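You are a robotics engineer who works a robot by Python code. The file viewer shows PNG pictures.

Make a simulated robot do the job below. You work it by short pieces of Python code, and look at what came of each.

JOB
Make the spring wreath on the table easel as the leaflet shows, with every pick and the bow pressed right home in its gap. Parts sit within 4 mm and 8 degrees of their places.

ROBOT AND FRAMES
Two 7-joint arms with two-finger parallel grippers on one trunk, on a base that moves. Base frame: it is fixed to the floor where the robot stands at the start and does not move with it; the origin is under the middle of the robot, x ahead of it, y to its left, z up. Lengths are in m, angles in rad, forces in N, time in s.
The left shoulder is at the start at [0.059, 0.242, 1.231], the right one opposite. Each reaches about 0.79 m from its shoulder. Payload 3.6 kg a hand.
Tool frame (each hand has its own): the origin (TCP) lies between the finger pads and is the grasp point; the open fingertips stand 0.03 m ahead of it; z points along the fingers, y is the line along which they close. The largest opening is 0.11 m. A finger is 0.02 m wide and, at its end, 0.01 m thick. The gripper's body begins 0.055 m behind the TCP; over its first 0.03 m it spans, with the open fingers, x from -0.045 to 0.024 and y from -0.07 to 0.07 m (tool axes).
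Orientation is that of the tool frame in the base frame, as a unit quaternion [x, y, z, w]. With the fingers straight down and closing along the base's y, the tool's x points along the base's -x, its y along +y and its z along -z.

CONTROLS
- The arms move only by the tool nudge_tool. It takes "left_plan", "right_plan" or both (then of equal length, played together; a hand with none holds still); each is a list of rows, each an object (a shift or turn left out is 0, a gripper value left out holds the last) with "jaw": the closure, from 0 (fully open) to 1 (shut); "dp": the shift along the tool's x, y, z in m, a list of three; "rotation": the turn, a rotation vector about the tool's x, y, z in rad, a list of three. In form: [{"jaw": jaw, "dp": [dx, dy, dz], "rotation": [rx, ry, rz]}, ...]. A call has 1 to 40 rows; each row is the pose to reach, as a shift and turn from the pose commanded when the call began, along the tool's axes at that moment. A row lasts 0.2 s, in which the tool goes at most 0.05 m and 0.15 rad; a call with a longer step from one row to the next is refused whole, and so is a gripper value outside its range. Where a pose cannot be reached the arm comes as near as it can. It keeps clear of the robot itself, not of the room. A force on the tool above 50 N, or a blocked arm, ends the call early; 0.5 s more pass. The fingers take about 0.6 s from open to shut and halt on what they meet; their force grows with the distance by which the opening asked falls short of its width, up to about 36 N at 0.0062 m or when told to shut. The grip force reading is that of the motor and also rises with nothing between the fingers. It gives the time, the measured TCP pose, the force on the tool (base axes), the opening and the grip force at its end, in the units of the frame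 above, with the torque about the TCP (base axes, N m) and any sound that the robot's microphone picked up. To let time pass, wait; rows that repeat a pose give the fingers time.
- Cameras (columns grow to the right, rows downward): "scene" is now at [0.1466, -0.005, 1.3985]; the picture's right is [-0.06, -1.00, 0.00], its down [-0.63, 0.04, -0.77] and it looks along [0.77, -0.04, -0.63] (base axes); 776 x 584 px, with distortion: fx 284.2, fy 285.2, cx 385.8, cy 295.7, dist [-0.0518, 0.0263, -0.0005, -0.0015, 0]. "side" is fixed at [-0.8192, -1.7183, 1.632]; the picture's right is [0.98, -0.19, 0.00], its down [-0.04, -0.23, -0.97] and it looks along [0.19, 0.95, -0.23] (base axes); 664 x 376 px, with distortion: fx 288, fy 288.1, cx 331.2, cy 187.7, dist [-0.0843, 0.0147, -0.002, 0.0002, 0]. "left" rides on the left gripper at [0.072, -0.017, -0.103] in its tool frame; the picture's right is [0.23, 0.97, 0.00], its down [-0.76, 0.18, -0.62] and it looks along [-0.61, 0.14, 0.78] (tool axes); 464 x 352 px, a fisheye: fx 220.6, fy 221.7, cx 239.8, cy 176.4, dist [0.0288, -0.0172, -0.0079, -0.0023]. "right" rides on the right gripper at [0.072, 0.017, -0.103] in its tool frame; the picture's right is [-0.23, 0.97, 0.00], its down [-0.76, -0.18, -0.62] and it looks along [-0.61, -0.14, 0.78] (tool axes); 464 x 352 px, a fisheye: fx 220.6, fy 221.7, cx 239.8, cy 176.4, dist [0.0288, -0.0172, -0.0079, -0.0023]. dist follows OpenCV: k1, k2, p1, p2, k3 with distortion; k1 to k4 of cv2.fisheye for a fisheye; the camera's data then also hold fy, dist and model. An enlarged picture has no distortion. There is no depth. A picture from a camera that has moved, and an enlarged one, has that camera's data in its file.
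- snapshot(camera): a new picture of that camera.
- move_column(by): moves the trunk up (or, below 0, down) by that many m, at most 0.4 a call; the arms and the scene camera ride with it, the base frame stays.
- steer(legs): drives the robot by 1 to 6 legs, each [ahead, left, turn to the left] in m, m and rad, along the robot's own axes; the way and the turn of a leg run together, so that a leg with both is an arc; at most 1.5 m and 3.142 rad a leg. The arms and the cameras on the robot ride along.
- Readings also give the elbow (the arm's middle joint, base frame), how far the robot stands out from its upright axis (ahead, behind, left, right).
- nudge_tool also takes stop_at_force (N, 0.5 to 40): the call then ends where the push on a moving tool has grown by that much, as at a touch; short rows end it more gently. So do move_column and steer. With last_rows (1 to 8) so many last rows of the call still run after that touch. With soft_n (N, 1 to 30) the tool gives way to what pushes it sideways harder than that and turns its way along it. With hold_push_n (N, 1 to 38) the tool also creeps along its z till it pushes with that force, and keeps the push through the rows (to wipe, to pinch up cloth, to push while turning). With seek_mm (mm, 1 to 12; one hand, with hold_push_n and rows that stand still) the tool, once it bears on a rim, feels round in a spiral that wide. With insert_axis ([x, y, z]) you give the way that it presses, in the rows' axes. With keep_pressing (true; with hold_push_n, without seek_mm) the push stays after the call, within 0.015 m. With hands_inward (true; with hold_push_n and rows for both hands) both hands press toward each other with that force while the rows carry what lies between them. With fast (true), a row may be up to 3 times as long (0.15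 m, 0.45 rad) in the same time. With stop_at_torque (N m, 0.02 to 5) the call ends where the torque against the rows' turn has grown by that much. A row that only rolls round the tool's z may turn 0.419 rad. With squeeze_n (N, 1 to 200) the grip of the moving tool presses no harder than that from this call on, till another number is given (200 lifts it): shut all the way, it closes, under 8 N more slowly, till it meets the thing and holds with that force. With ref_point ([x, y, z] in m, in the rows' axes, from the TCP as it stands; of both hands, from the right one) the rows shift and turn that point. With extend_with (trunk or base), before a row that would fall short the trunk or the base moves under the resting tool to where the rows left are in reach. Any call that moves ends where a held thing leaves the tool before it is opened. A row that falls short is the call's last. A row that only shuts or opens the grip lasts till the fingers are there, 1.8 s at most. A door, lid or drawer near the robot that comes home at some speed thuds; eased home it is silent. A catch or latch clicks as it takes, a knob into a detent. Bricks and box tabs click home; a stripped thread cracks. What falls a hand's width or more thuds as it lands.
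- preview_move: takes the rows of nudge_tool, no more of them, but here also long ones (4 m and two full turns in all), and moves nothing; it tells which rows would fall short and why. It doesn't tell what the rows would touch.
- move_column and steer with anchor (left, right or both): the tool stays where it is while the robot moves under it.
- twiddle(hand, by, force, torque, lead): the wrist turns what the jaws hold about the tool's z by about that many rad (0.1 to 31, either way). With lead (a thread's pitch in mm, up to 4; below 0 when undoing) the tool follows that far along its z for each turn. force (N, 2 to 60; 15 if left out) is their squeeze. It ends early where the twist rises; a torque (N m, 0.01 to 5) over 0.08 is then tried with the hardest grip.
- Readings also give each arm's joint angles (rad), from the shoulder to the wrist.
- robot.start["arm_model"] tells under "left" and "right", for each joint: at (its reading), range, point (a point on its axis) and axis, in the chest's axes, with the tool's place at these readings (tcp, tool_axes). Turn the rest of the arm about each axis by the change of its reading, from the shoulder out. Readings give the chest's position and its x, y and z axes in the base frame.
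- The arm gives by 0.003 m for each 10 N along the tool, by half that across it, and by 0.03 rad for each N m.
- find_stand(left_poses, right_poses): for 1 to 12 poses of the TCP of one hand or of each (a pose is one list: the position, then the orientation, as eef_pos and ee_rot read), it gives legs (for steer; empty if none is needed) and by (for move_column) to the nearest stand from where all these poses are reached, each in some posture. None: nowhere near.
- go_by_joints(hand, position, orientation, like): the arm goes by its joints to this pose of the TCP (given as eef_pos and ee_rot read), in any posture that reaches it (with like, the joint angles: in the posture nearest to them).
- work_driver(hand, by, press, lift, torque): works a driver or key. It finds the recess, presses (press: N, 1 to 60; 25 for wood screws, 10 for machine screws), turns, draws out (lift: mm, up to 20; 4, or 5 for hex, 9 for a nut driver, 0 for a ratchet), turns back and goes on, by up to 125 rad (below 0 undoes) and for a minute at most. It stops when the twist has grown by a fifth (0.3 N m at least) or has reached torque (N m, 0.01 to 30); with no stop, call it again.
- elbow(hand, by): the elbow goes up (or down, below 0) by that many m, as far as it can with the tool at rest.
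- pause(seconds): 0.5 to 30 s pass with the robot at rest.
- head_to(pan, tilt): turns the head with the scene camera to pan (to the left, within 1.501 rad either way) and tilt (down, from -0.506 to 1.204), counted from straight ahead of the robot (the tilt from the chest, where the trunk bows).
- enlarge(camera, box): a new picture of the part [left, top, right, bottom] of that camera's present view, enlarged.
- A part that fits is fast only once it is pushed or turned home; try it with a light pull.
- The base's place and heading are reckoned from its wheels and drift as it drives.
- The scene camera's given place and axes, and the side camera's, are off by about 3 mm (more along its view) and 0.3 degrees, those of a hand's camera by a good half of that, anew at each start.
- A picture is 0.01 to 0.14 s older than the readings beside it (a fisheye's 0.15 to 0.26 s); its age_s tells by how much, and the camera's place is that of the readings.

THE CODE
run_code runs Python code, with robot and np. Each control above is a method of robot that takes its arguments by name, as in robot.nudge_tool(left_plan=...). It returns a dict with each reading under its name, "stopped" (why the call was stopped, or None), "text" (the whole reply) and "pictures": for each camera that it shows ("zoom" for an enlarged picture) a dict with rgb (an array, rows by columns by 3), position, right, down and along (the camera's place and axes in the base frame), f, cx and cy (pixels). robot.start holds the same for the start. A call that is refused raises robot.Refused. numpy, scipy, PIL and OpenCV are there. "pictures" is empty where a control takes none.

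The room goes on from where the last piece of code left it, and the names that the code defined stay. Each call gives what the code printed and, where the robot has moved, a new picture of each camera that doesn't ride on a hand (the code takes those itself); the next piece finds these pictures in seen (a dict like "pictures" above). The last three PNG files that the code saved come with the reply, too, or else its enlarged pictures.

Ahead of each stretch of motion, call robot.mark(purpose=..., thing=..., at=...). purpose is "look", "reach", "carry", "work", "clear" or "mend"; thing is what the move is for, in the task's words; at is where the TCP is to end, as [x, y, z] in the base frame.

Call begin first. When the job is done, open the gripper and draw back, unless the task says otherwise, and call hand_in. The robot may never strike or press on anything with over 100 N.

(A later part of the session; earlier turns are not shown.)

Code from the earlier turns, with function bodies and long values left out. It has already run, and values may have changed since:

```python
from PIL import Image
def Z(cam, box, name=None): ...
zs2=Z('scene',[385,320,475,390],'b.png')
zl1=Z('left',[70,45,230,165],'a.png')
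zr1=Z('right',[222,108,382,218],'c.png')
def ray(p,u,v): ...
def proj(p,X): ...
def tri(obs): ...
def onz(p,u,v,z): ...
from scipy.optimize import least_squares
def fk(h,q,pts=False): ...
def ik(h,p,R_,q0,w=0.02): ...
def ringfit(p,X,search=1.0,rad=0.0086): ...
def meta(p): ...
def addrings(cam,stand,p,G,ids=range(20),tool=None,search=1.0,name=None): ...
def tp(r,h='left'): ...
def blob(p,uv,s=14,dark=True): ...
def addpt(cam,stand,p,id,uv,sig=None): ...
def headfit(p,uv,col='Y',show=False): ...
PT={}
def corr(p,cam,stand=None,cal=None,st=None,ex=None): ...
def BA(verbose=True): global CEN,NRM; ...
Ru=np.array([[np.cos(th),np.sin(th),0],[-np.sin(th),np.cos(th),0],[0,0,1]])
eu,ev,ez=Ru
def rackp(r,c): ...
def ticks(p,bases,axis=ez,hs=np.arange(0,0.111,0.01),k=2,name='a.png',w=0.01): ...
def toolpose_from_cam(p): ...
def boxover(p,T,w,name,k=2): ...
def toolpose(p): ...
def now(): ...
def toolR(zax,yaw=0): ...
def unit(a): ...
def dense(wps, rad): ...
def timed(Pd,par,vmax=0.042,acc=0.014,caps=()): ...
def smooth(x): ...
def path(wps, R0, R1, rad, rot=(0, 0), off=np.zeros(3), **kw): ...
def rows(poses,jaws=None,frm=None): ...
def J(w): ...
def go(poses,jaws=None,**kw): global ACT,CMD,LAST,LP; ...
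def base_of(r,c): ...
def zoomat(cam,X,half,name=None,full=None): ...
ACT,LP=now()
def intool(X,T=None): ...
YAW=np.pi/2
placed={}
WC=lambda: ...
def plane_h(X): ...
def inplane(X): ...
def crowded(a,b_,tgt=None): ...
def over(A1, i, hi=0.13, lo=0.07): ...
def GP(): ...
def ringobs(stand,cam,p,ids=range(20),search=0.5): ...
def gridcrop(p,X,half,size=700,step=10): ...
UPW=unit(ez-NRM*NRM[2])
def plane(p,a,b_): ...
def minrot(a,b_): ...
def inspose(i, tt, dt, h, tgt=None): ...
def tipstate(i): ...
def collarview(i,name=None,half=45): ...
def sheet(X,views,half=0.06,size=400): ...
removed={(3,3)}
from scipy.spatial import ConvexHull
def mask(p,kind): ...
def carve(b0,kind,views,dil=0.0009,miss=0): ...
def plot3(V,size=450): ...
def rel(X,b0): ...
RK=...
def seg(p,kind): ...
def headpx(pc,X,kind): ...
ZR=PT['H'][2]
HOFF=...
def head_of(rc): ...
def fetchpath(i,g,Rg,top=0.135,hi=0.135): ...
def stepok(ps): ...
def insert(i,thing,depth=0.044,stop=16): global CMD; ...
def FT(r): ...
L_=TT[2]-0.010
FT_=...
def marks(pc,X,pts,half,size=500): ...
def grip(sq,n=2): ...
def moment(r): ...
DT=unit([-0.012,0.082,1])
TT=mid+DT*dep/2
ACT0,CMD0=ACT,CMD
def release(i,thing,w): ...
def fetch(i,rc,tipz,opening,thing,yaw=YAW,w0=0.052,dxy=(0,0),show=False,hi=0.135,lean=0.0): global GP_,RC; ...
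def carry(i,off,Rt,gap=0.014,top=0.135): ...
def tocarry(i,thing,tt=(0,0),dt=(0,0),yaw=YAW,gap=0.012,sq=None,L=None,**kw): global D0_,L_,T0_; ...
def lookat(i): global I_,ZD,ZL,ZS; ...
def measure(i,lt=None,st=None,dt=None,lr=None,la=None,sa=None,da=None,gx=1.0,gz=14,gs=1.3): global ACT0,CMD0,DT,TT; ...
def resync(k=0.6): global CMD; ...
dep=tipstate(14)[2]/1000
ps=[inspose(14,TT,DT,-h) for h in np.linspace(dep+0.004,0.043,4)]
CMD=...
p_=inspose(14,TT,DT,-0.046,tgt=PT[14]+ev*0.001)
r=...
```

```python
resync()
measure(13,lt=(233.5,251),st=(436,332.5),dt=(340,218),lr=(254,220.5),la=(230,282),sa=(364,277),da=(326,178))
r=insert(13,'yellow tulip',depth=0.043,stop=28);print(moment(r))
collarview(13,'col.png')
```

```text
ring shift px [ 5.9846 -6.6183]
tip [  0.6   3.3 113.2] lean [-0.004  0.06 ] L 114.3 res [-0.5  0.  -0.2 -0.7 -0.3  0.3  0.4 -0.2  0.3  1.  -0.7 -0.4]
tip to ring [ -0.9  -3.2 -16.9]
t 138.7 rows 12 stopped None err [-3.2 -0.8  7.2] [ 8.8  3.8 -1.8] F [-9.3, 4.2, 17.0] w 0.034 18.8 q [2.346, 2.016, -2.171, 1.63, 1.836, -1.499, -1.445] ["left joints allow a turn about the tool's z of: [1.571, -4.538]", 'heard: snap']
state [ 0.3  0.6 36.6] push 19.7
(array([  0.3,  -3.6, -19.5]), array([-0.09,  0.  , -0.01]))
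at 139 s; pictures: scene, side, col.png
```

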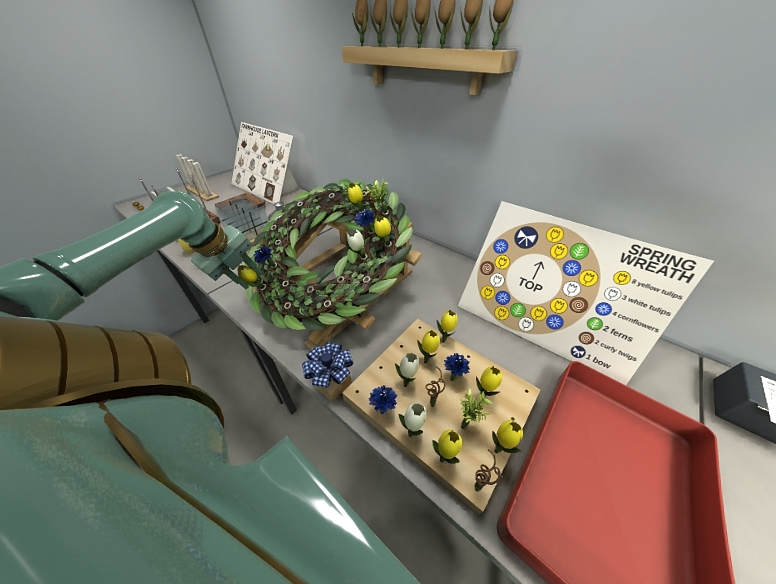

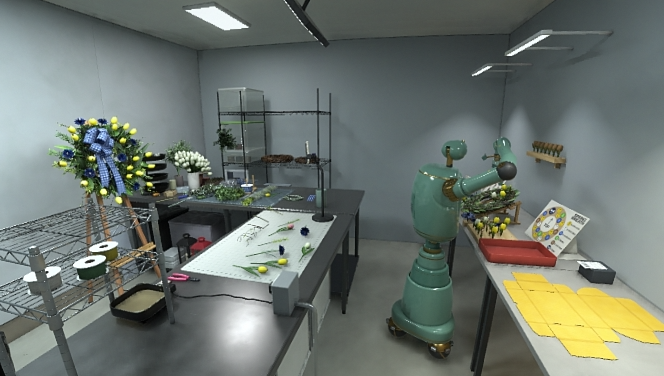

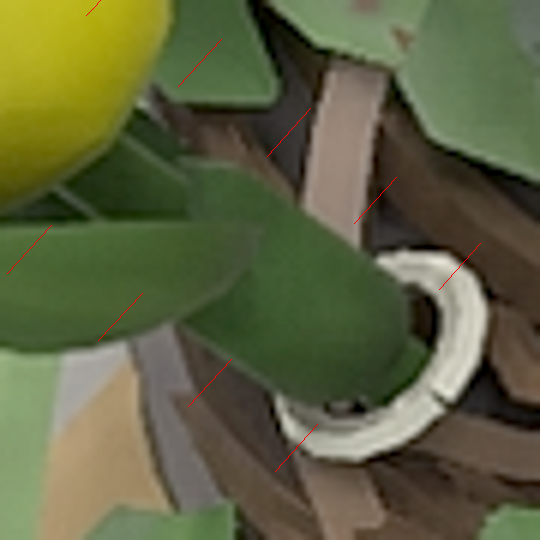

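```python
def shoulder():
    return np.array(LAST['chest position'])+np.array(LAST['chest axes']).T@np.array([0.0194,0.2418,0])
def wd(ps): 
    S_=shoulder();d=[np.linalg.norm(p_-R_[:,2]*0.19-S_) for p_,R_ in ps];return round(min(d),3),round(max(d),3)
def bend(w,push):
    # w: the waypoints between 'above the rack' and 'above the gap'; shift the middle up the slope
    if push==0: return w
    vs=shoulder()@ev+0.07;w=[x.copy() for x in w];vv=[x@ev for x in w]
    for k in range(1,len(w)-1):
        if abs(vv[k]-vs)<0.13: w[k]=w[k]+UPW*push;return w
    for k in range(len(w)-1):
        if (vv[k]-vs)*(vv[k+1]-vs)<0:
            t=np.clip((vs-vv[k])/(vv[k+1]-vv[k]),0.3,0.7);w.insert(k+1,w[k]+(w[k+1]-w[k])*t+UPW*push);return w
    w.insert(1,(w[0]+w[1])/2+UPW*push);return w
def bestpath(mk,dmin=0.285):
    best=None
    for push in np.arange(0,0.161,0.02):
        ps=mk(push);d=wd(ps)[0]
        if best is None or d>best[0]+0.003: best=(d,ps,push)
        if d>=dmin: break
    print('bend',round(best[2],2),'wrist',wd(best[1]),'step',stepok(best[1]));return best[1]
def carry(i,off,Rt,gap=0.014,top=0.135):
    t0=CMD[0]+CMD[1]@off;A1=np.r_[t0[:2],ZR+top]
    def mk(push):
        w=[t0]+bend(over(A1,i),push)+[PT[i]+NRM*gap];rad=[(0.09,0.08)]+[0.10]*(len(w)-4)+[(0.07,0.07)]
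        return path(w,CMD[1],Rt,rad,rot=(0.11,0.07),off=off,caps=[(0,0.03,0.016),(-0.03,0,0.018)],vmax=0.040)
    return bestpath(mk)
def fetchpath(i,g,Rg,top=0.135,hi=0.135):
    off=np.array([0,0,0.03]);t0=CMD[0]+CMD[1]@off;t1=g+Rg@off;A1=t1-Rg[:,2]*(ZR+top-t1[2])
    def mk(push):
        w=[t0]+bend(over(A1,i,hi=hi,lo=hi),push)[::-1]+[t1];rad=[(0.05,0.07)]+[0.10]*(len(w)-4)+[(0.07,0.045)]
        return path(w,CMD[1],Rg,rad,rot=(0.07,0.07),off=off,caps=[(0,0.02,0.018),(-0.04,0,0.018)],vmax=0.042)
    return bestpath(mk)
r=release(13,'yellow tulip',0.047);collarview(13,'col.png')
if 'pop' not in r['text'] and fetch(13,(0,3),0.054,0.051,'yellow tulip',w0=0.047,lean=0.06,show=True):
    r=grip(20);z1=zoomat('left',head_of(RC)-ez*0.02,75,full=LP,name='b.png');resync()
    if 0.030<r['left_gripper_width']<0.040 and tocarry(15,'yellow tulip',tt=(1.0,4.0),dt=(0.003,0.066)): lookat(15)
```

```text
t 139.5 rows 2 stopped None err [-0.7 -0.3  0.7] [ 2.  -2.6 -1.4] F [-0.5, -0.2, 0.1] w 0.0464 0.2 q [2.339, 2.023, -2.159, 1.635, 1.843, -1.501, -1.447] ["left joints allow a turn about the tool's z of: [1.571, -4.538]"]
bend 0.1 wrist (np.float64(0.293), np.float64(0.453)) step (np.float64(0.0408), 0.042)
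[[0.5539 0.6782 0.9589]
 [0.5464 0.6784 0.9745]
 [0.5353 0.6771 0.9995]
 [0.5326 0.6547 1.0292]
 [0.5446 0.6189 1.0425]
 [0.5601 0.5822 1.0495]
 [0.5755 0.5455 1.0564]
 [0.5907 0.5087 1.063 ]
 [0.6022 0.4703 1.0669]
 [0.6085 0.4304 1.0669]
 [0.6092 0.3903 1.0627]
 [0.6046 0.351  1.0549]
 [0.5962 0.313  1.0444]
 [0.5875 0.275  1.0338]
 [0.5788 0.237  1.0232]
 [0.5702 0.199  1.0125]
 [0.5615 0.1611 1.0017]
 [0.5535 0.1278 0.9849]
 [0.5483 0.1094 0.9626]
 [0.5461 0.1051 0.9425]
 [0.5451 0.1051 0.9252]
 [0.5442 0.1051 0.9109]
 [0.5439 0.1051 0.9054]]
t 144.4 rows 23 stopped None err [-2.7 -1.9  6. ] [  0.  -13.5  -0.7] F [-4.1, 1.9, 13.9] w 0.05 0.0 q [1.672, 0.424, -1.963, 2.166, 1.813, -1.466, 0.628] ["left joints allow a turn about the tool's z of: [3.665, -2.443]"]
elbow [0.5831 0.3757 1.2277]
t 145.6 rows 2 stopped None err [-1.5 -2.9  3.9] [ 1.3 -3.1 -1.4] F [-2.6, 1.7, 11.0] w 0.0342 17.2 q [1.669, 0.422, -1.965, 2.159, 1.82, -1.466, 0.618] ["left joints allow a turn about the tool's z of: [3.665, -2.443]"]
bend 0.04 wrist (np.float64(0.288), np.float64(0.546)) step (np.float64(0.0392), 0.033)
t 151.7 rows 29 stopped None err [ 1.9 -0.1 -3.1] [1.1 0.6 1.9] F [-0.1, 0.2, -0.4] w 0.0334 19.3 q [2.445, 1.705, -2.22, 1.079, 2.11, -1.599, -1.7] ["left joints allow a turn about the tool's z of: [1.222, -4.712]"]
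elbow [0.287  0.5811 1.2148]
expected tip [[229.9329 255.1439]] [[434.8921 335.71  ]] [[338.8211 215.4524]] ring [[229.6783 240.8241]] [[445.6747 346.4359]] [[341.2368 223.2431]]
at 152 s; pictures: scene, side, col.png, b.png, a.png
```

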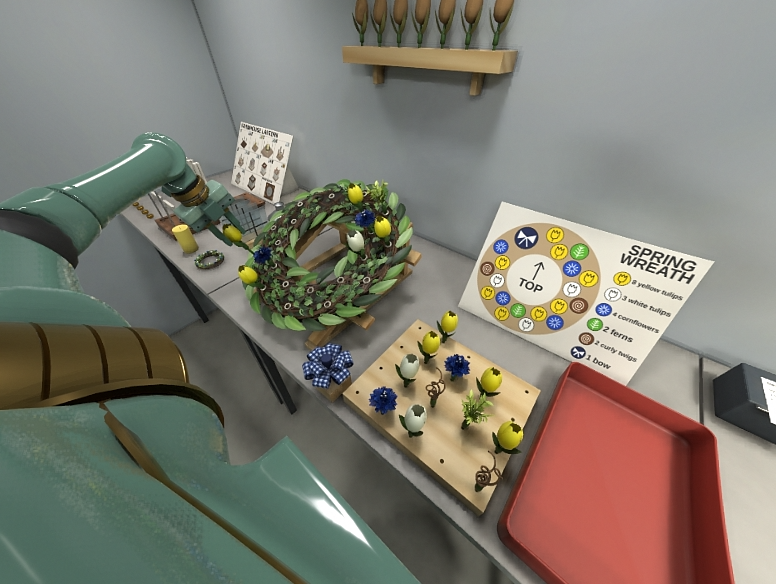

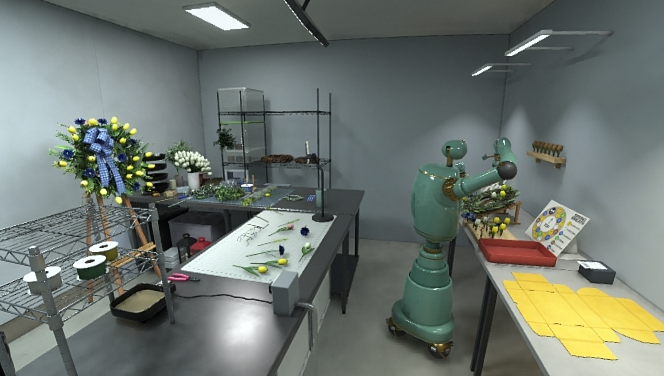

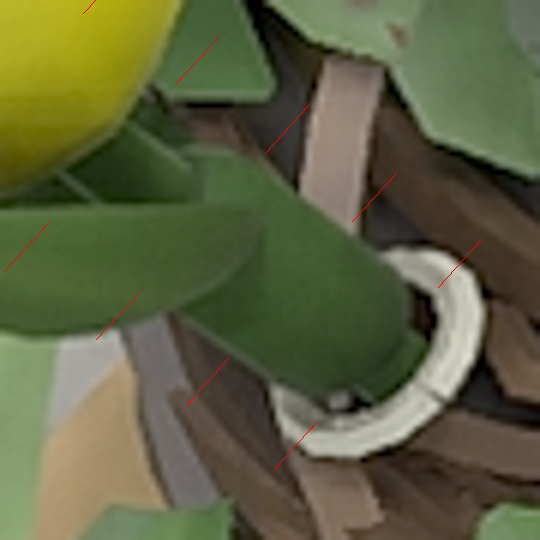

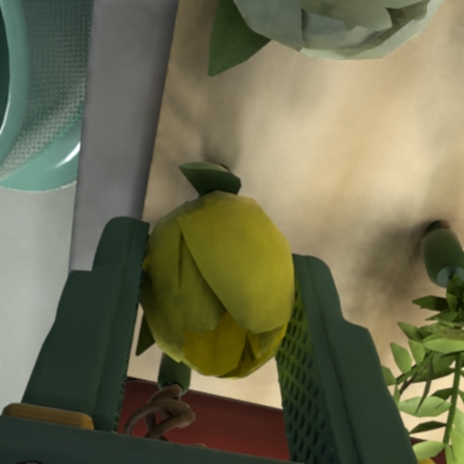

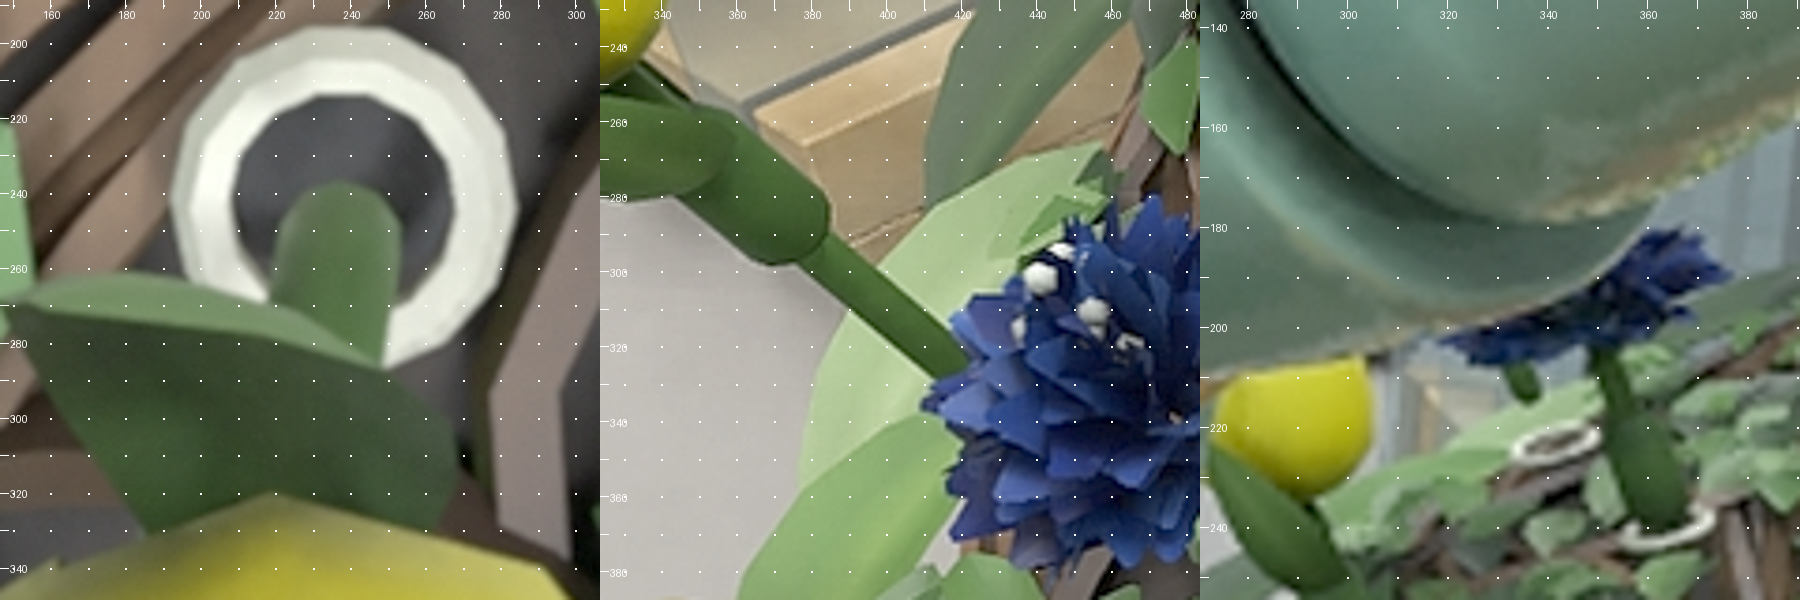

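```python
def measure(i,lt=None,st=None,dt=None,lr=None,la=None,sa=None,da=None,gx=1.0,gz=14,gs=1.3):
    global TT,DT,ACT0,CMD0
    cl=ZL
    if lr is not None:
        sh=np.array(lr)-proj(ZL,PT[i])[0];cl=dict(ZL);cl['cx']=ZL['cx']+sh[0];cl['cy']=ZL['cy']+sh[1];print('ring shift px',sh)
    cams=[(cl,lt,la),(ZS,st,sa),(ZD,dt,da)]
    def res(x):
        X=ACT[0]+ACT[1]@(x[:3]*1e-3);d=ACT[1]@unit([x[3],x[4],1]);e=[(x[2]-L_*1000)/2.5,(x[0]-x[3]*(x[2]-gz)-gx)/gs,(x[4]-D0_[1])/0.06]
        for c_,t,a in cams:
            if t is not None: e+=list((proj(c_,X)[0]-t)/(2.0 if c_ is cl else 1.0))
            if a is not None:
                q_=proj(c_,np.array([X,X-d*0.05]));nn=unit([q_[1,1]-q_[0,1],q_[0,0]-q_[1,0]])
                e+=list((np.atleast_2d(a)-(np.array(t) if t is not None else q_[0]))@nn/(1.5 if c_ is cl else 1.0))
        return e
    s=least_squares(res,[0,0,L_*1000,0,0]);x=s.x;print('tip',np.round(x[:3],1),'lean',np.round(x[3:],3),'L',round(L_*1000,1),'res',np.round(s.fun,1))
    TT=x[:3]*1e-3;DT=unit([x[3],x[4],1]);ACT0,CMD0=ACT,CMD;print('tip to ring',tipstate(i))
resync(0.9)
measure(15,lt=(237,246),dt=(336.5,214),lr=(238.5,241),la=(234,272),sa=[(364,278),(410,317.5)])
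r=insert(15,'yellow tulip',depth=0.043,stop=28);print(moment(r))
z3=zoomat('side',PT[15]+NRM*0.02,(28,16));ticks(corr(z3,'side'),[PT[15]],axis=NRM,hs=np.arange(0,0.031,0.01),name='c.png',k=2)
zt1=zoomat('scene',rackp(1,3)+ez*0.06,(65,49));zt2=zoomat('right',rackp(1,3)+ez*0.06,38);zt4=zoomat('side',rackp(1,3)+ez*0.06,(30,17))
b0=base_of(1,3);pts=b0+FT_@Ru
Image.fromarray(np.hstack([marks(corr(zt1,'scene'),b0+ez*0.06,pts,150,600),marks(corr(zt4,'side'),b0+ez*0.06,pts,75,600),marks(corr(zt2,'right'),b0+ez*0.06,pts,75,600)])).save('m.png')
```

```text
ring shift px [8.8217 0.1759]
tip [  3.    2.9 115.5] lean [0.019 0.074] L 116.8 res [-0.5  0.1  0.1 -0.6 -0.2  1.1  0.5  0.1  0.3  0. ]
tip to ring [ 2.1 -0.6 -9.7]
t 154.6 rows 12 stopped None err [-4.2  0.9  8.2] [6.8 1.8 0.1] F [-8.3, 3.1, 18.9] w 0.0334 19.4 q [2.299, 1.56, -2.429, 0.944, 2.323, -1.326, -1.899] ["left joints allow a turn about the tool's z of: [1.047, -4.887]", 'heard: snap']
state [ 1.4 -0.7 33.4] push 20.9
(array([ -0.8,  -2. , -20.8]), array([0.02, 0.07, 0.02]))
at 155 s; pictures: scene, side, c.png, m.png
```

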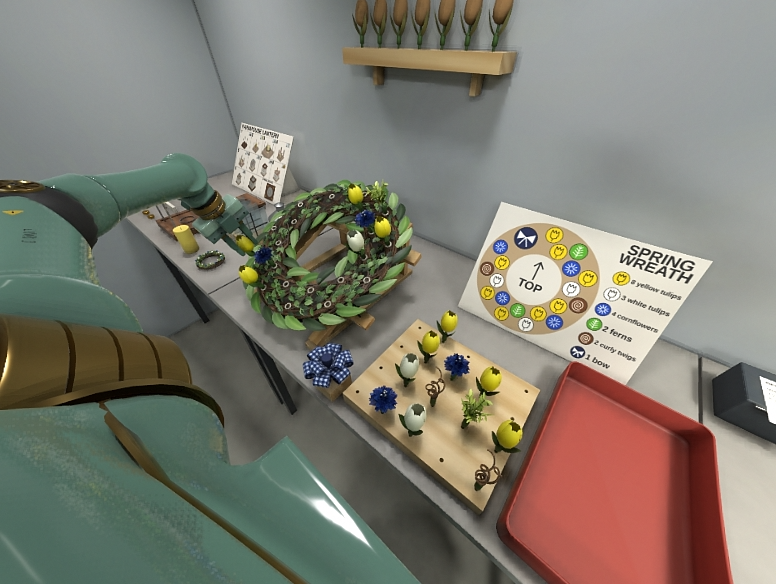

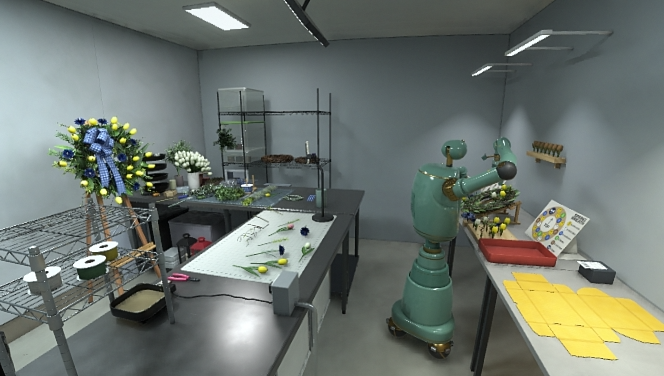

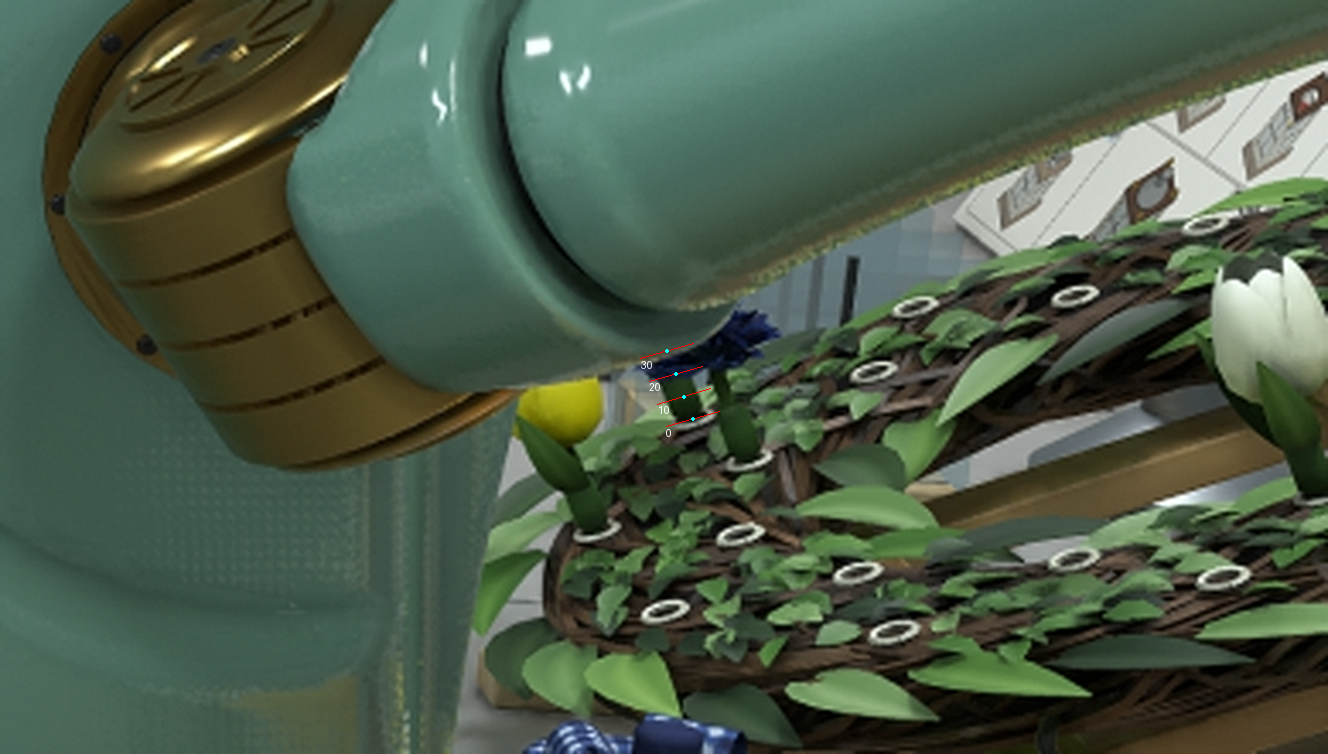

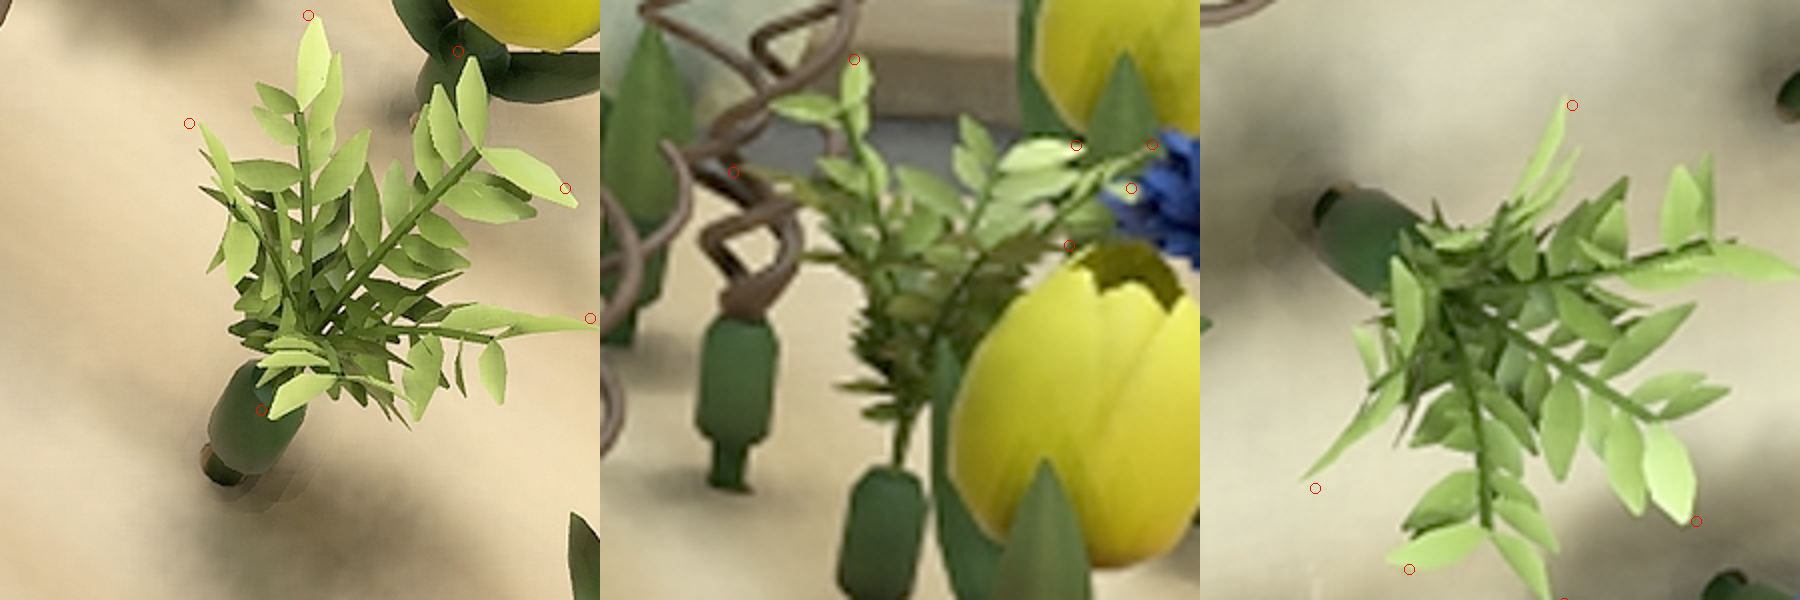

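```python
r=release(15,'yellow tulip',0.047)
b0=base_of(0,4)
zu1=zoomat('scene',b0+ez*0.06,(65,49));zu2=zoomat('right',b0+ez*0.06,38);zu3=zoomat('side',b0+ez*0.06,(30,17))
vw=[('scene',1,zu1),('right',1,zu2),('side',1,zu3),('scene',0,zs2),('left',0,zl1),('right',0,zr1)]
VT=carve(b0,'T',vw,dil=0.0013);VT=VT[VT[:,2]>0.03];print(len(VT))
Image.fromarray(plot3(VT)).save('a.png')
im,_=sheet(b0+ez*0.07,vw[:4],size=450);im.save('b.png')
```

```text
t 155.5 rows 2 stopped None err [-1.2 -1.1 -0.5] [ 0.5 -3.1 -0. ] F [0.7, 0.1, 0.1] w 0.0471 0.1 q [2.318, 1.588, -2.398, 0.97, 2.286, -1.354, -1.871] ["left joints allow a turn about the tool's z of: [1.047, -4.887]"]
9787
at 156 s; pictures: scene, side, a.png, b.png
```

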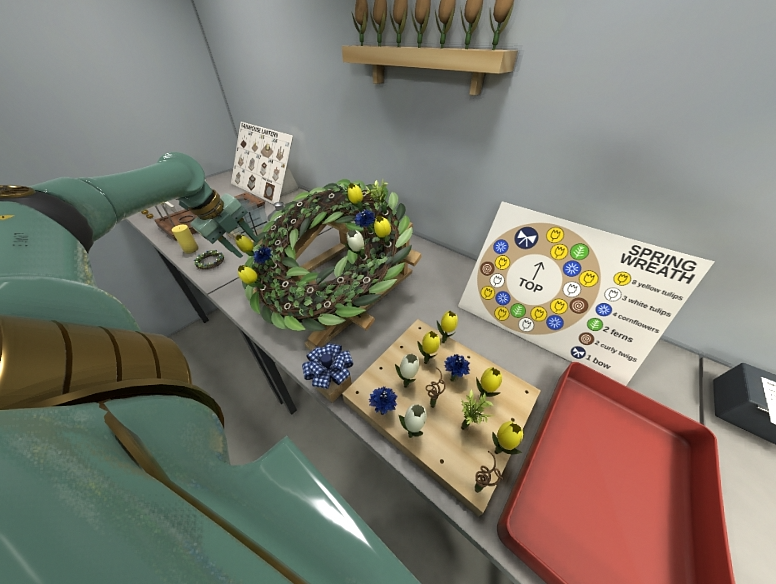

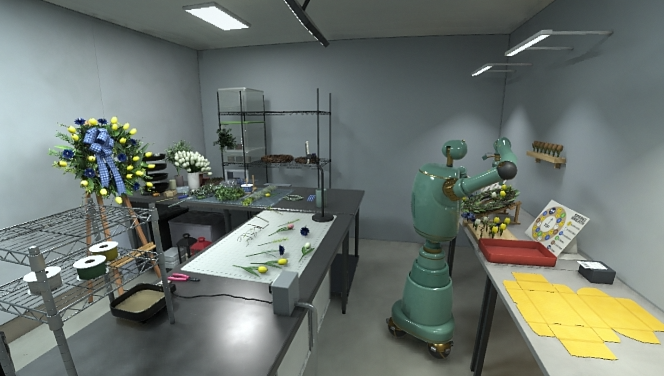

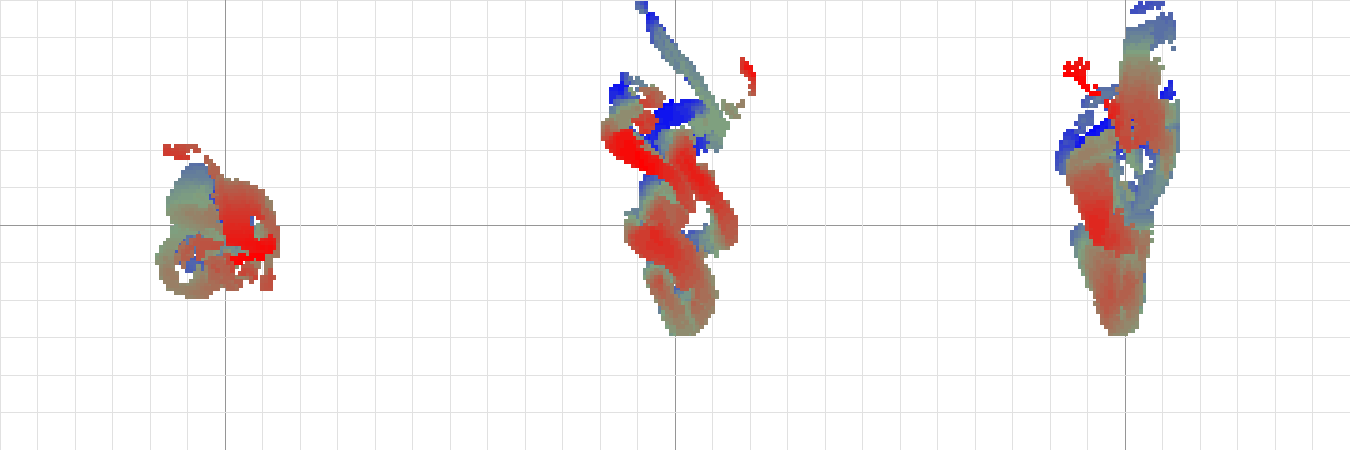

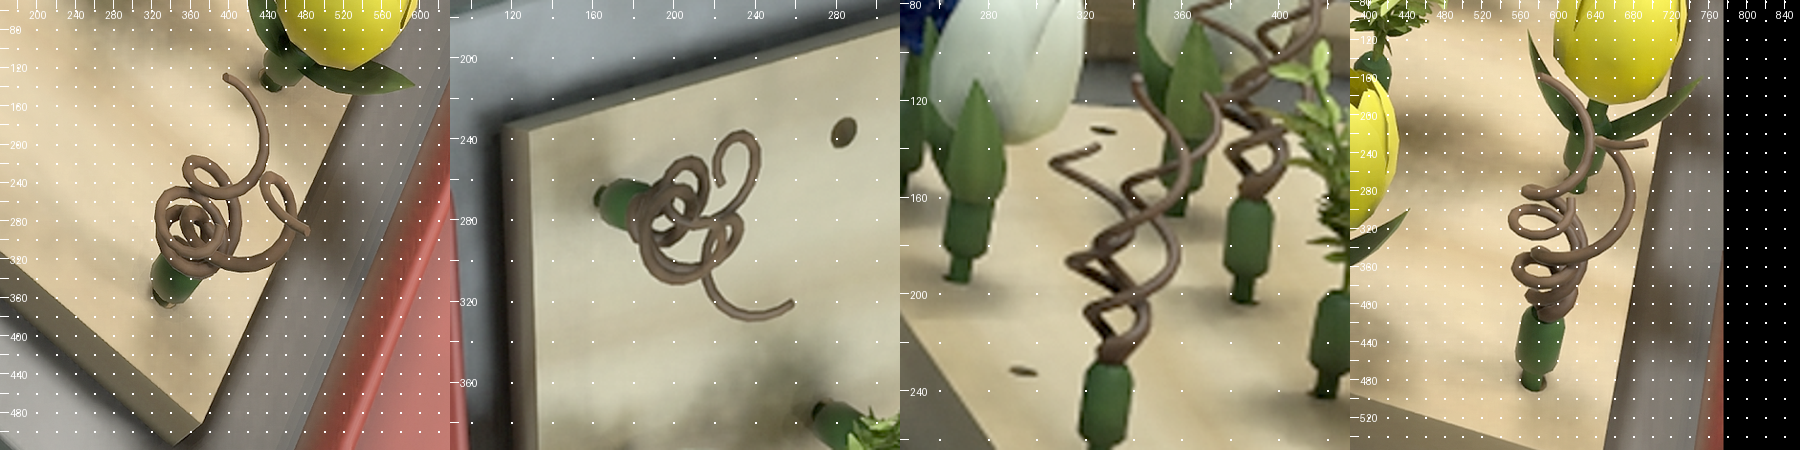

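```python
def hullcloud(P_,step=0.002):
    P_=np.array(P_,float)*1e-3;H_=ConvexHull(P_);out=[]
    for s in H_.simplices:
        a,b_,c_=P_[s];m=int(max(np.linalg.norm(a-b_),np.linalg.norm(a-c_),np.linalg.norm(c_-b_))/step)+1
        out+=[a+(b_-a)*i/m+(c_-a)*j/m for i in range(m+1) for j in range(m+1-i)]
    return np.array(out)
def ringp(c,r_,z,n_=12): return [(c[0]+r_*np.cos(a),c[1]+r_*np.sin(a),z) for a in np.linspace(0,2*np.pi,n_,endpoint=False)]
def tul(z0): return ringp((0,0),6.5,31)+ringp((4,-1),13,z0-20)+ringp((4.3,-1),18.5,z0-6)+ringp((4.5,-1),18.5,z0+4)+ringp((5,-1),15.5,z0+17)+ringp((5,-1),10,z0+28)+[(-7,25,68),(-5,-26,65),(-12,18,55),(-10,-18,52)]
CL={'Y':hullcloud(tul(70)),'W':hullcloud(tul(73)),
    'C':hullcloud(ringp((0,0),5,31)+ringp((1,-1),26,52)+ringp((1,-1),24,62)+ringp((1,-1),16,70)+ringp((1,-1),6,75)),
    'F':hullcloud(ringp((0,0),5,31)+ringp((0,0),12,45)+(FT_*1000).tolist()+[(-18,18,88),(-20,-16,78),(-22,8,78),(18,24,80)]),
    'T':hullcloud(ringp((0,0),6.5,31)+[(17,18,102),(23,7,97),(-11,-12,115),(-9,-3,112),(9,-13,85),(3,-15,83),(-20,8,84),(-10,19,78),(17,7,60),(-14,4,57),(0,15,57),(10,-5,40)]),
    'bow':hullcloud(ringp((0,0),56,25)+ringp((0,0),56,45)+ringp((0,0),40,58)+ringp((0,0),12,62))}
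def obstacles(skip=(),extra={}):
    out={}
    for rc,kd in RK.items():
        if rc not in removed and rc not in skip: out[rc]=base_of(*rc)+CL[kd]@Ru
    Mw=np.array([UPW,np.cross(NRM,UPW),NRM])
    for i,kd in {**placed,**extra}.items():
        if i not in skip: out[i]=PT[i]+(CL[kd]-[0,0,0.006])@Mw
    return out
def boxd(P_,lo,hi):
    d=np.maximum(np.array(lo)-P_,P_-np.array(hi));return (np.linalg.norm(np.maximum(d,0),axis=1)+np.minimum(d.max(1),0)).min()
def clear(pose,w,ob):
    res={}
    for k,P_ in ob.items():
        Q=(P_-pose[0])@pose[1]
        if np.linalg.norm(Q.mean(0))>0.25: continue
        A=Q.copy();A[:,1]=np.abs(A[:,1])
        res[k]=round(1000*min(boxd(A,(-.0105,w/2,0.008),(.0105,w/2+.0108,.031)),boxd(A,(-.011,w/2,-0.055),(.011,w/2+.018,.008)),boxd(Q,(-.047,-.072,-.13),(.026,.072,-.055)),boxd(Q,(.05,-.042,-.14),(.1,.008,-.085))),1)
    return dict(sorted([(k,float(v)) for k,v in res.items() if v<14],key=lambda t:t[1]))
def gpose(rc,tipz,yaw=YAW,lean=0):
    h=head_of(rc);a=unit(ez+eu*lean);return h+a*(ZR+tipz+0.03-h[2]),toolR(-a,yaw)
def ppose(i,tipz,tt,dt,yaw=YAW):
    R_=toolR(-NRM,yaw);R_=minrot(R_@unit([dt[0],dt[1],1]),-NRM)@R_;return PT[i]-NRM*0.035-R_@np.array([tt[0]*1e-3,tt[1]*1e-3,tipz+0.059]),R_
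HOFF['T']=(0.001,0.002,0.09);HOFF['F']=(0.0015,-0.0035,0.086)
PAR={'Y':(0.054,0.051,0.047,YAW,0.06,(1.3,4),(0.008,0.07)),'W':(0.056,0.052,0.047,YAW,0.05,(1.5,4.5),(0.01,0.07)),'C':(0.041,0.061,0.059,YAW,0,(2.2,-2.3),(0.02,0)),
     'F':(0.065,0.075,0.071,YAW,0,(2,-2),(0.01,-0.03)),'T':(0.060,0.046,0.044,0,0,(0,-2),(0,0))}
plan=[((1,3),12),((1,1),11),((2,3),10),((2,2),9),((1,4),8),((0,4),7),((0,2),16),((1,2),17),((2,1),18),((0,1),19),((3,1),1)]
gone=[];ex={}
for rc,i in plan:
    tz,wo,wr,yaw,ln,tt,dt=PAR[RK[rc]]
    print(rc,RK[rc],'grasp',clear(gpose(rc,tz,yaw,ln),wo,obstacles(gone+[rc],ex)),'| gap',i,clear(ppose(i,tz,tt,dt,yaw),wr,obstacles(gone+[rc],ex)))
    gone.append(rc);ex[i]=RK[rc]
```

```text
(1, 3) F grasp {(2, 3): 7.3} | gap 12 {}
(1, 1) W grasp {(2, 1): 12.2} | gap 11 {12: 10.4}
(2, 3) Y grasp {} | gap 10 {11: 5.2}
(2, 2) C grasp {(1, 2): 4.5} | gap 9 {}
(1, 4) Y grasp {} | gap 8 {9: 7.4}
(0, 4) T grasp {} | gap 7 {8: 6.4}
(0, 2) W grasp {(1, 2): 5.7} | gap 16 {15: 5.8}
(1, 2) T grasp {} | gap 17 {16: 9.6}
(2, 1) Y grasp {(3, 1): 12.9} | gap 18 {}
(0, 1) C grasp {} | gap 19 {18: 5.3}
(3, 1) Y grasp {} | gap 1 {2: 13.6}
at 156 s; pictures: none, as the robot has not moved
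```

```python
NAME={'Y':'yellow tulip','W':'white tulip','C':'cornflower','F':'fern','T':'curly twig','bow':'bow'}
SQ={'Y':20,'W':20,'C':9,'F':18,'T':18};WOK={'Y':(.030,.040),'W':(.030,.041),'C':(.028,.052),'F':(.055,.067),'T':(.022,.040)}
def cycle(prev,rc,i,w0,gap=0.012):
    kd=RK[rc];tz,wo,wr,yaw,ln,tt,dt=PAR[kd];resync(0.5)
    if not fetch(prev,rc,tz,wo,NAME[kd],yaw=yaw,w0=w0,lean=ln): return False
    if np.linalg.norm(LAST['left_ft_force'])>3.5: print('TOUCH at grasp');return False
    resync(0.4);r=grip(SQ[kd],3 if kd=='C' else 2);zoomat('left',head_of(RC)-ez*0.02,80,full=LP,name='b.png')
    if not WOK[kd][0]<r['left_gripper_width']<WOK[kd][1]: print('odd width');return False
    if tocarry(i,NAME[kd],tt=tt,dt=dt,yaw=yaw,gap=gap): lookat(i);resync(0.6);return True
cycle(15,(1,3),12,0.047)
```

```text
bend 0.0 wrist (np.float64(0.301), np.float64(0.557)) step (np.float64(0.0409), 0.032)
t 160.7 rows 24 stopped None err [-1.   0.9  1.9] [5.9 1.8 1.9] F [-0.2, -0.3, 0.4] w 0.0755 0.0 q [1.676, 0.433, -1.906, 1.962, 1.876, -1.503, 0.429] ["left joints allow a turn about the tool's z of: [3.491, -2.967]"]
elbow [0.5836 0.3747 1.2305]
t 162.3 rows 2 stopped None err [-0.4 -0.1  1.8] [-1.3 -4.8  0.7] F [0.4, -0.2, 0.5] w 0.0621 16.3 q [1.676, 0.44, -1.904, 1.969, 1.869, -1.499, 0.428] ["left joints allow a turn about the tool's z of: [3.491, -2.967]"]
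bend 0.02 wrist (np.float64(0.287), np.float64(0.401)) step (np.float64(0.0406), 0.045)
t 167.8 rows 25 stopped None err [-0.7  1.7  0.3] [-1.7  0.5  3.1] F [-0.4, -0.5, 0.0] w 0.0621 16.7 q [2.548, 2.126, -2.063, 1.887, 1.916, -1.847, -1.154] ["left joints allow a turn about the tool's z of: [1.92, -4.189]"]
elbow [0.2108 0.5501 1.1184]
expected tip [[235.6448 255.0728]] [[439.6702 331.4384]] [[344.8367 220.5169]] ring [[235.0207 242.9377]] [[459.4409 346.3622]] [[350.3965 232.8112]]
at 168 s; pictures: scene, side, b.png, a.png
```

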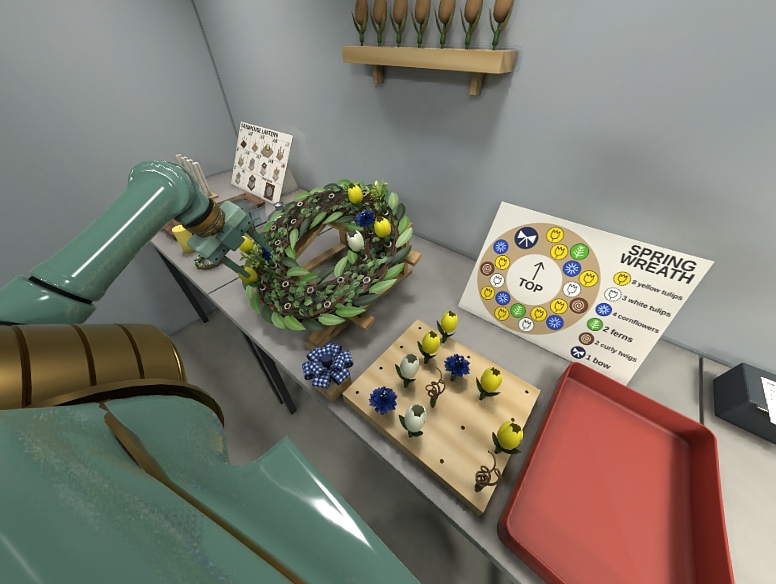

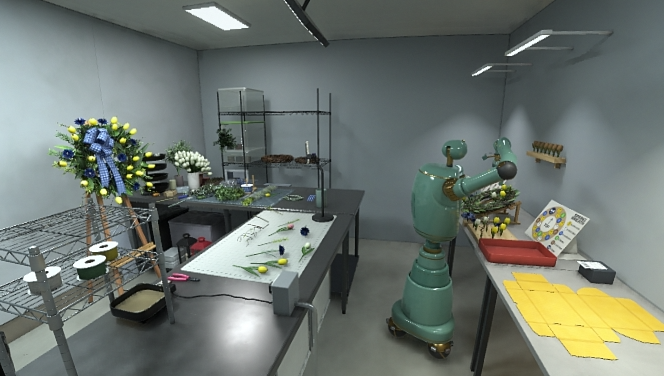

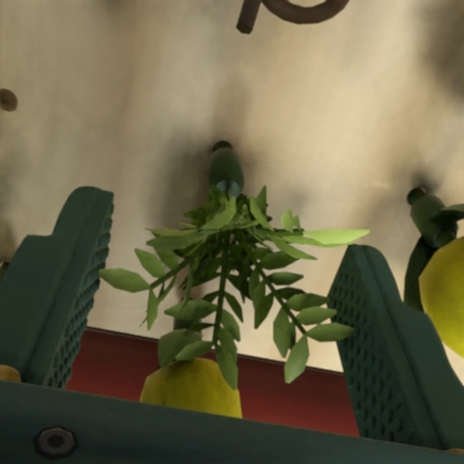

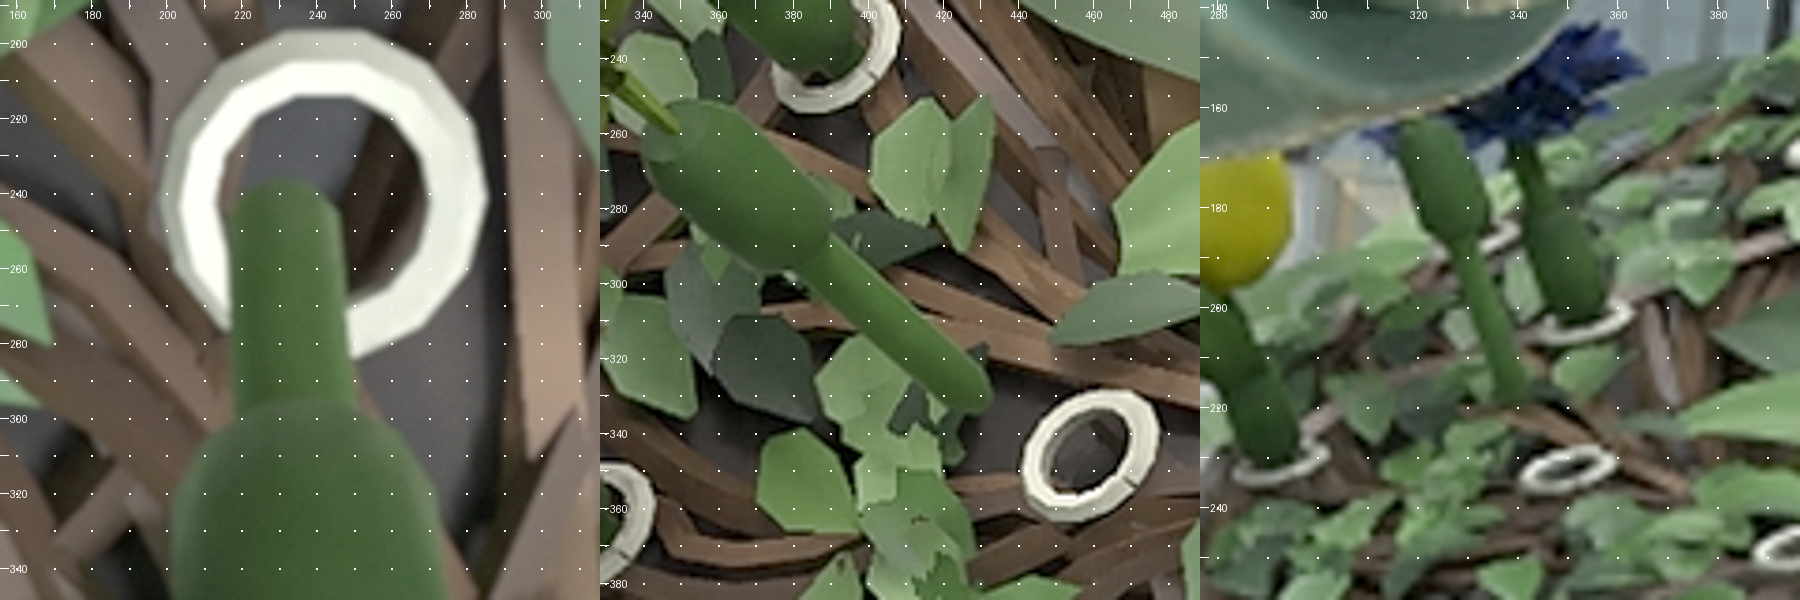

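```python
measure(12,lt=(231.5,245),st=(429,331),dt=(339.5,218.5),lr=(242,240),la=(237,330),sa=(349,260),da=(321,164),gx=1.5,gz=8,gs=2)
r=insert(12,'fern',depth=0.042,stop=28);print(moment(r))
collarview(12,'col.png')
```

```text
ring shift px [ 6.9793 -2.9377]
tip [  3.8  -4.7 123.6] lean [ 0.026 -0.041] L 126.6 res [-1.2 -0.4 -0.2 -0.2 -0.2 -0.3 -0.1  0.3  0.   0.8 -0.3 -0.8]
tip to ring [  3.5  -3.3 -15.5]
t 170.7 rows 12 stopped None err [-2.1 -0.4  6.2] [ 7.7  0.9 -0.9] F [-6.7, 2.6, 13.3] w 0.0623 16.7 q [2.546, 2.093, -2.241, 1.812, 1.785, -1.593, -1.272] ["left joints allow a turn about the tool's z of: [1.745, -4.363]", 'heard: snap']
state [-0.2  0.8 35.7] push 15.1
(array([ -0.6,  -0.5, -15.1]), array([0.04, 0.03, 0.03]))
at 171 s; pictures: scene, side, col.png
```

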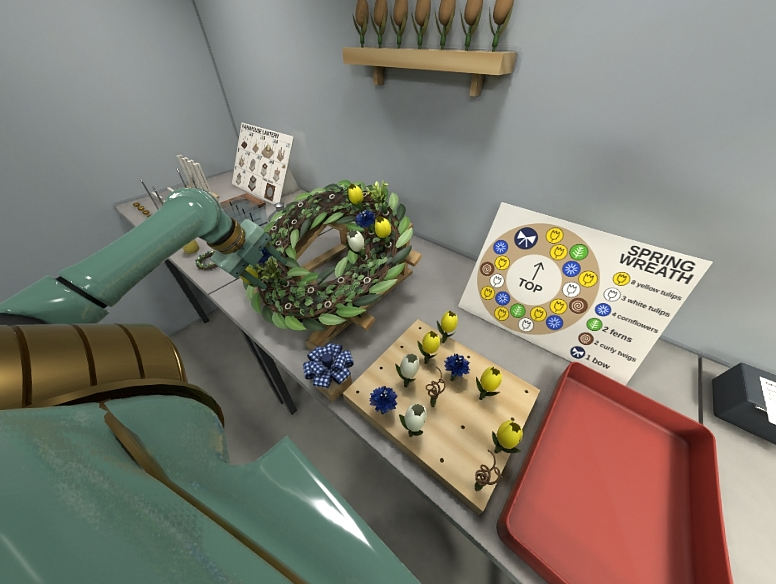

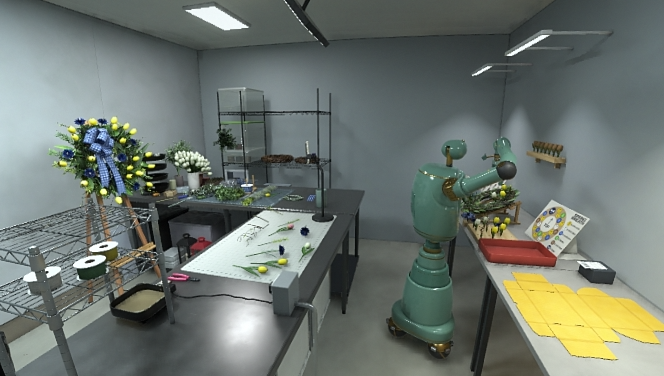

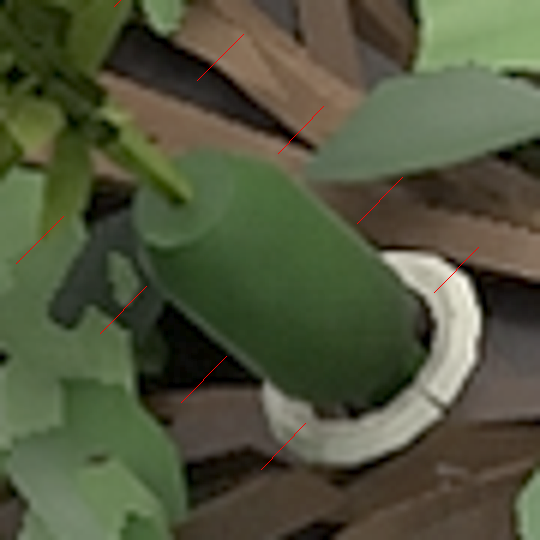

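```python
r=release(12,'fern',0.072);collarview(12,'col.png')
if 'pop' not in r['text']: cycle(12,(1,1),11,0.072)
```

```text
t 171.4 rows 2 stopped None err [ 1.2 -0.4  0.8] [ 0.4 -2.4 -0.5] F [0.5, -0.6, 0.0] w 0.0722 0.0 q [2.541, 2.098, -2.234, 1.819, 1.789, -1.59, -1.272] ["left joints allow a turn about the tool's z of: [1.745, -4.363]"]
bend 0.0 wrist (np.float64(0.303), np.float64(0.415)) step (np.float64(0.0403), 0.078)
t 175.3 rows 18 stopped None err [-0.5 -0.4  1.3] [ 2.3  1.1 -1.8] F [-0.1, -0.6, 0.5] w 0.0521 0.1 q [1.733, 0.829, -2.044, 2.046, 1.857, -1.407, 0.063] ["left joints allow a turn about the tool's z of: [3.142, -2.967]"]
elbow [0.5219 0.4808 1.2457]
t 176.9 rows 2 stopped None err [-1.3 -0.4 -1.1] [ 3.7  9.9 -1. ] F [-2.6, 0.4, 0.7] w 0.0345 20.4 q [1.733, 0.824, -2.046, 2.044, 1.868, -1.41, 0.063] ["left joints allow a turn about the tool's z of: [3.142, -2.967]"]
bend 0.02 wrist (np.float64(0.295), np.float64(0.361)) step (np.float64(0.041), 0.056)
t 181.5 rows 21 stopped None err [ 1.2  0.8 -1.8] [ 1.5 -0.9  0.4] F [-0.1, -0.5, -0.9] w 0.0332 21.1 q [2.578, 2.239, -2.152, 2.094, 1.887, -1.997, -0.955] ["left joints allow a turn about the tool's z of: [2.269, -4.014]"]
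elbow [0.1936 0.5328 1.0918]
expected tip [[233.4644 251.3976]] [[434.5277 328.1576]] [[345.5761 217.3002]] ring [[232.0413 238.7689]] [[448.4692 340.2977]] [[348.8654 227.3704]]
at 182 s; pictures: scene, side, col.png, b.png, a.png
```

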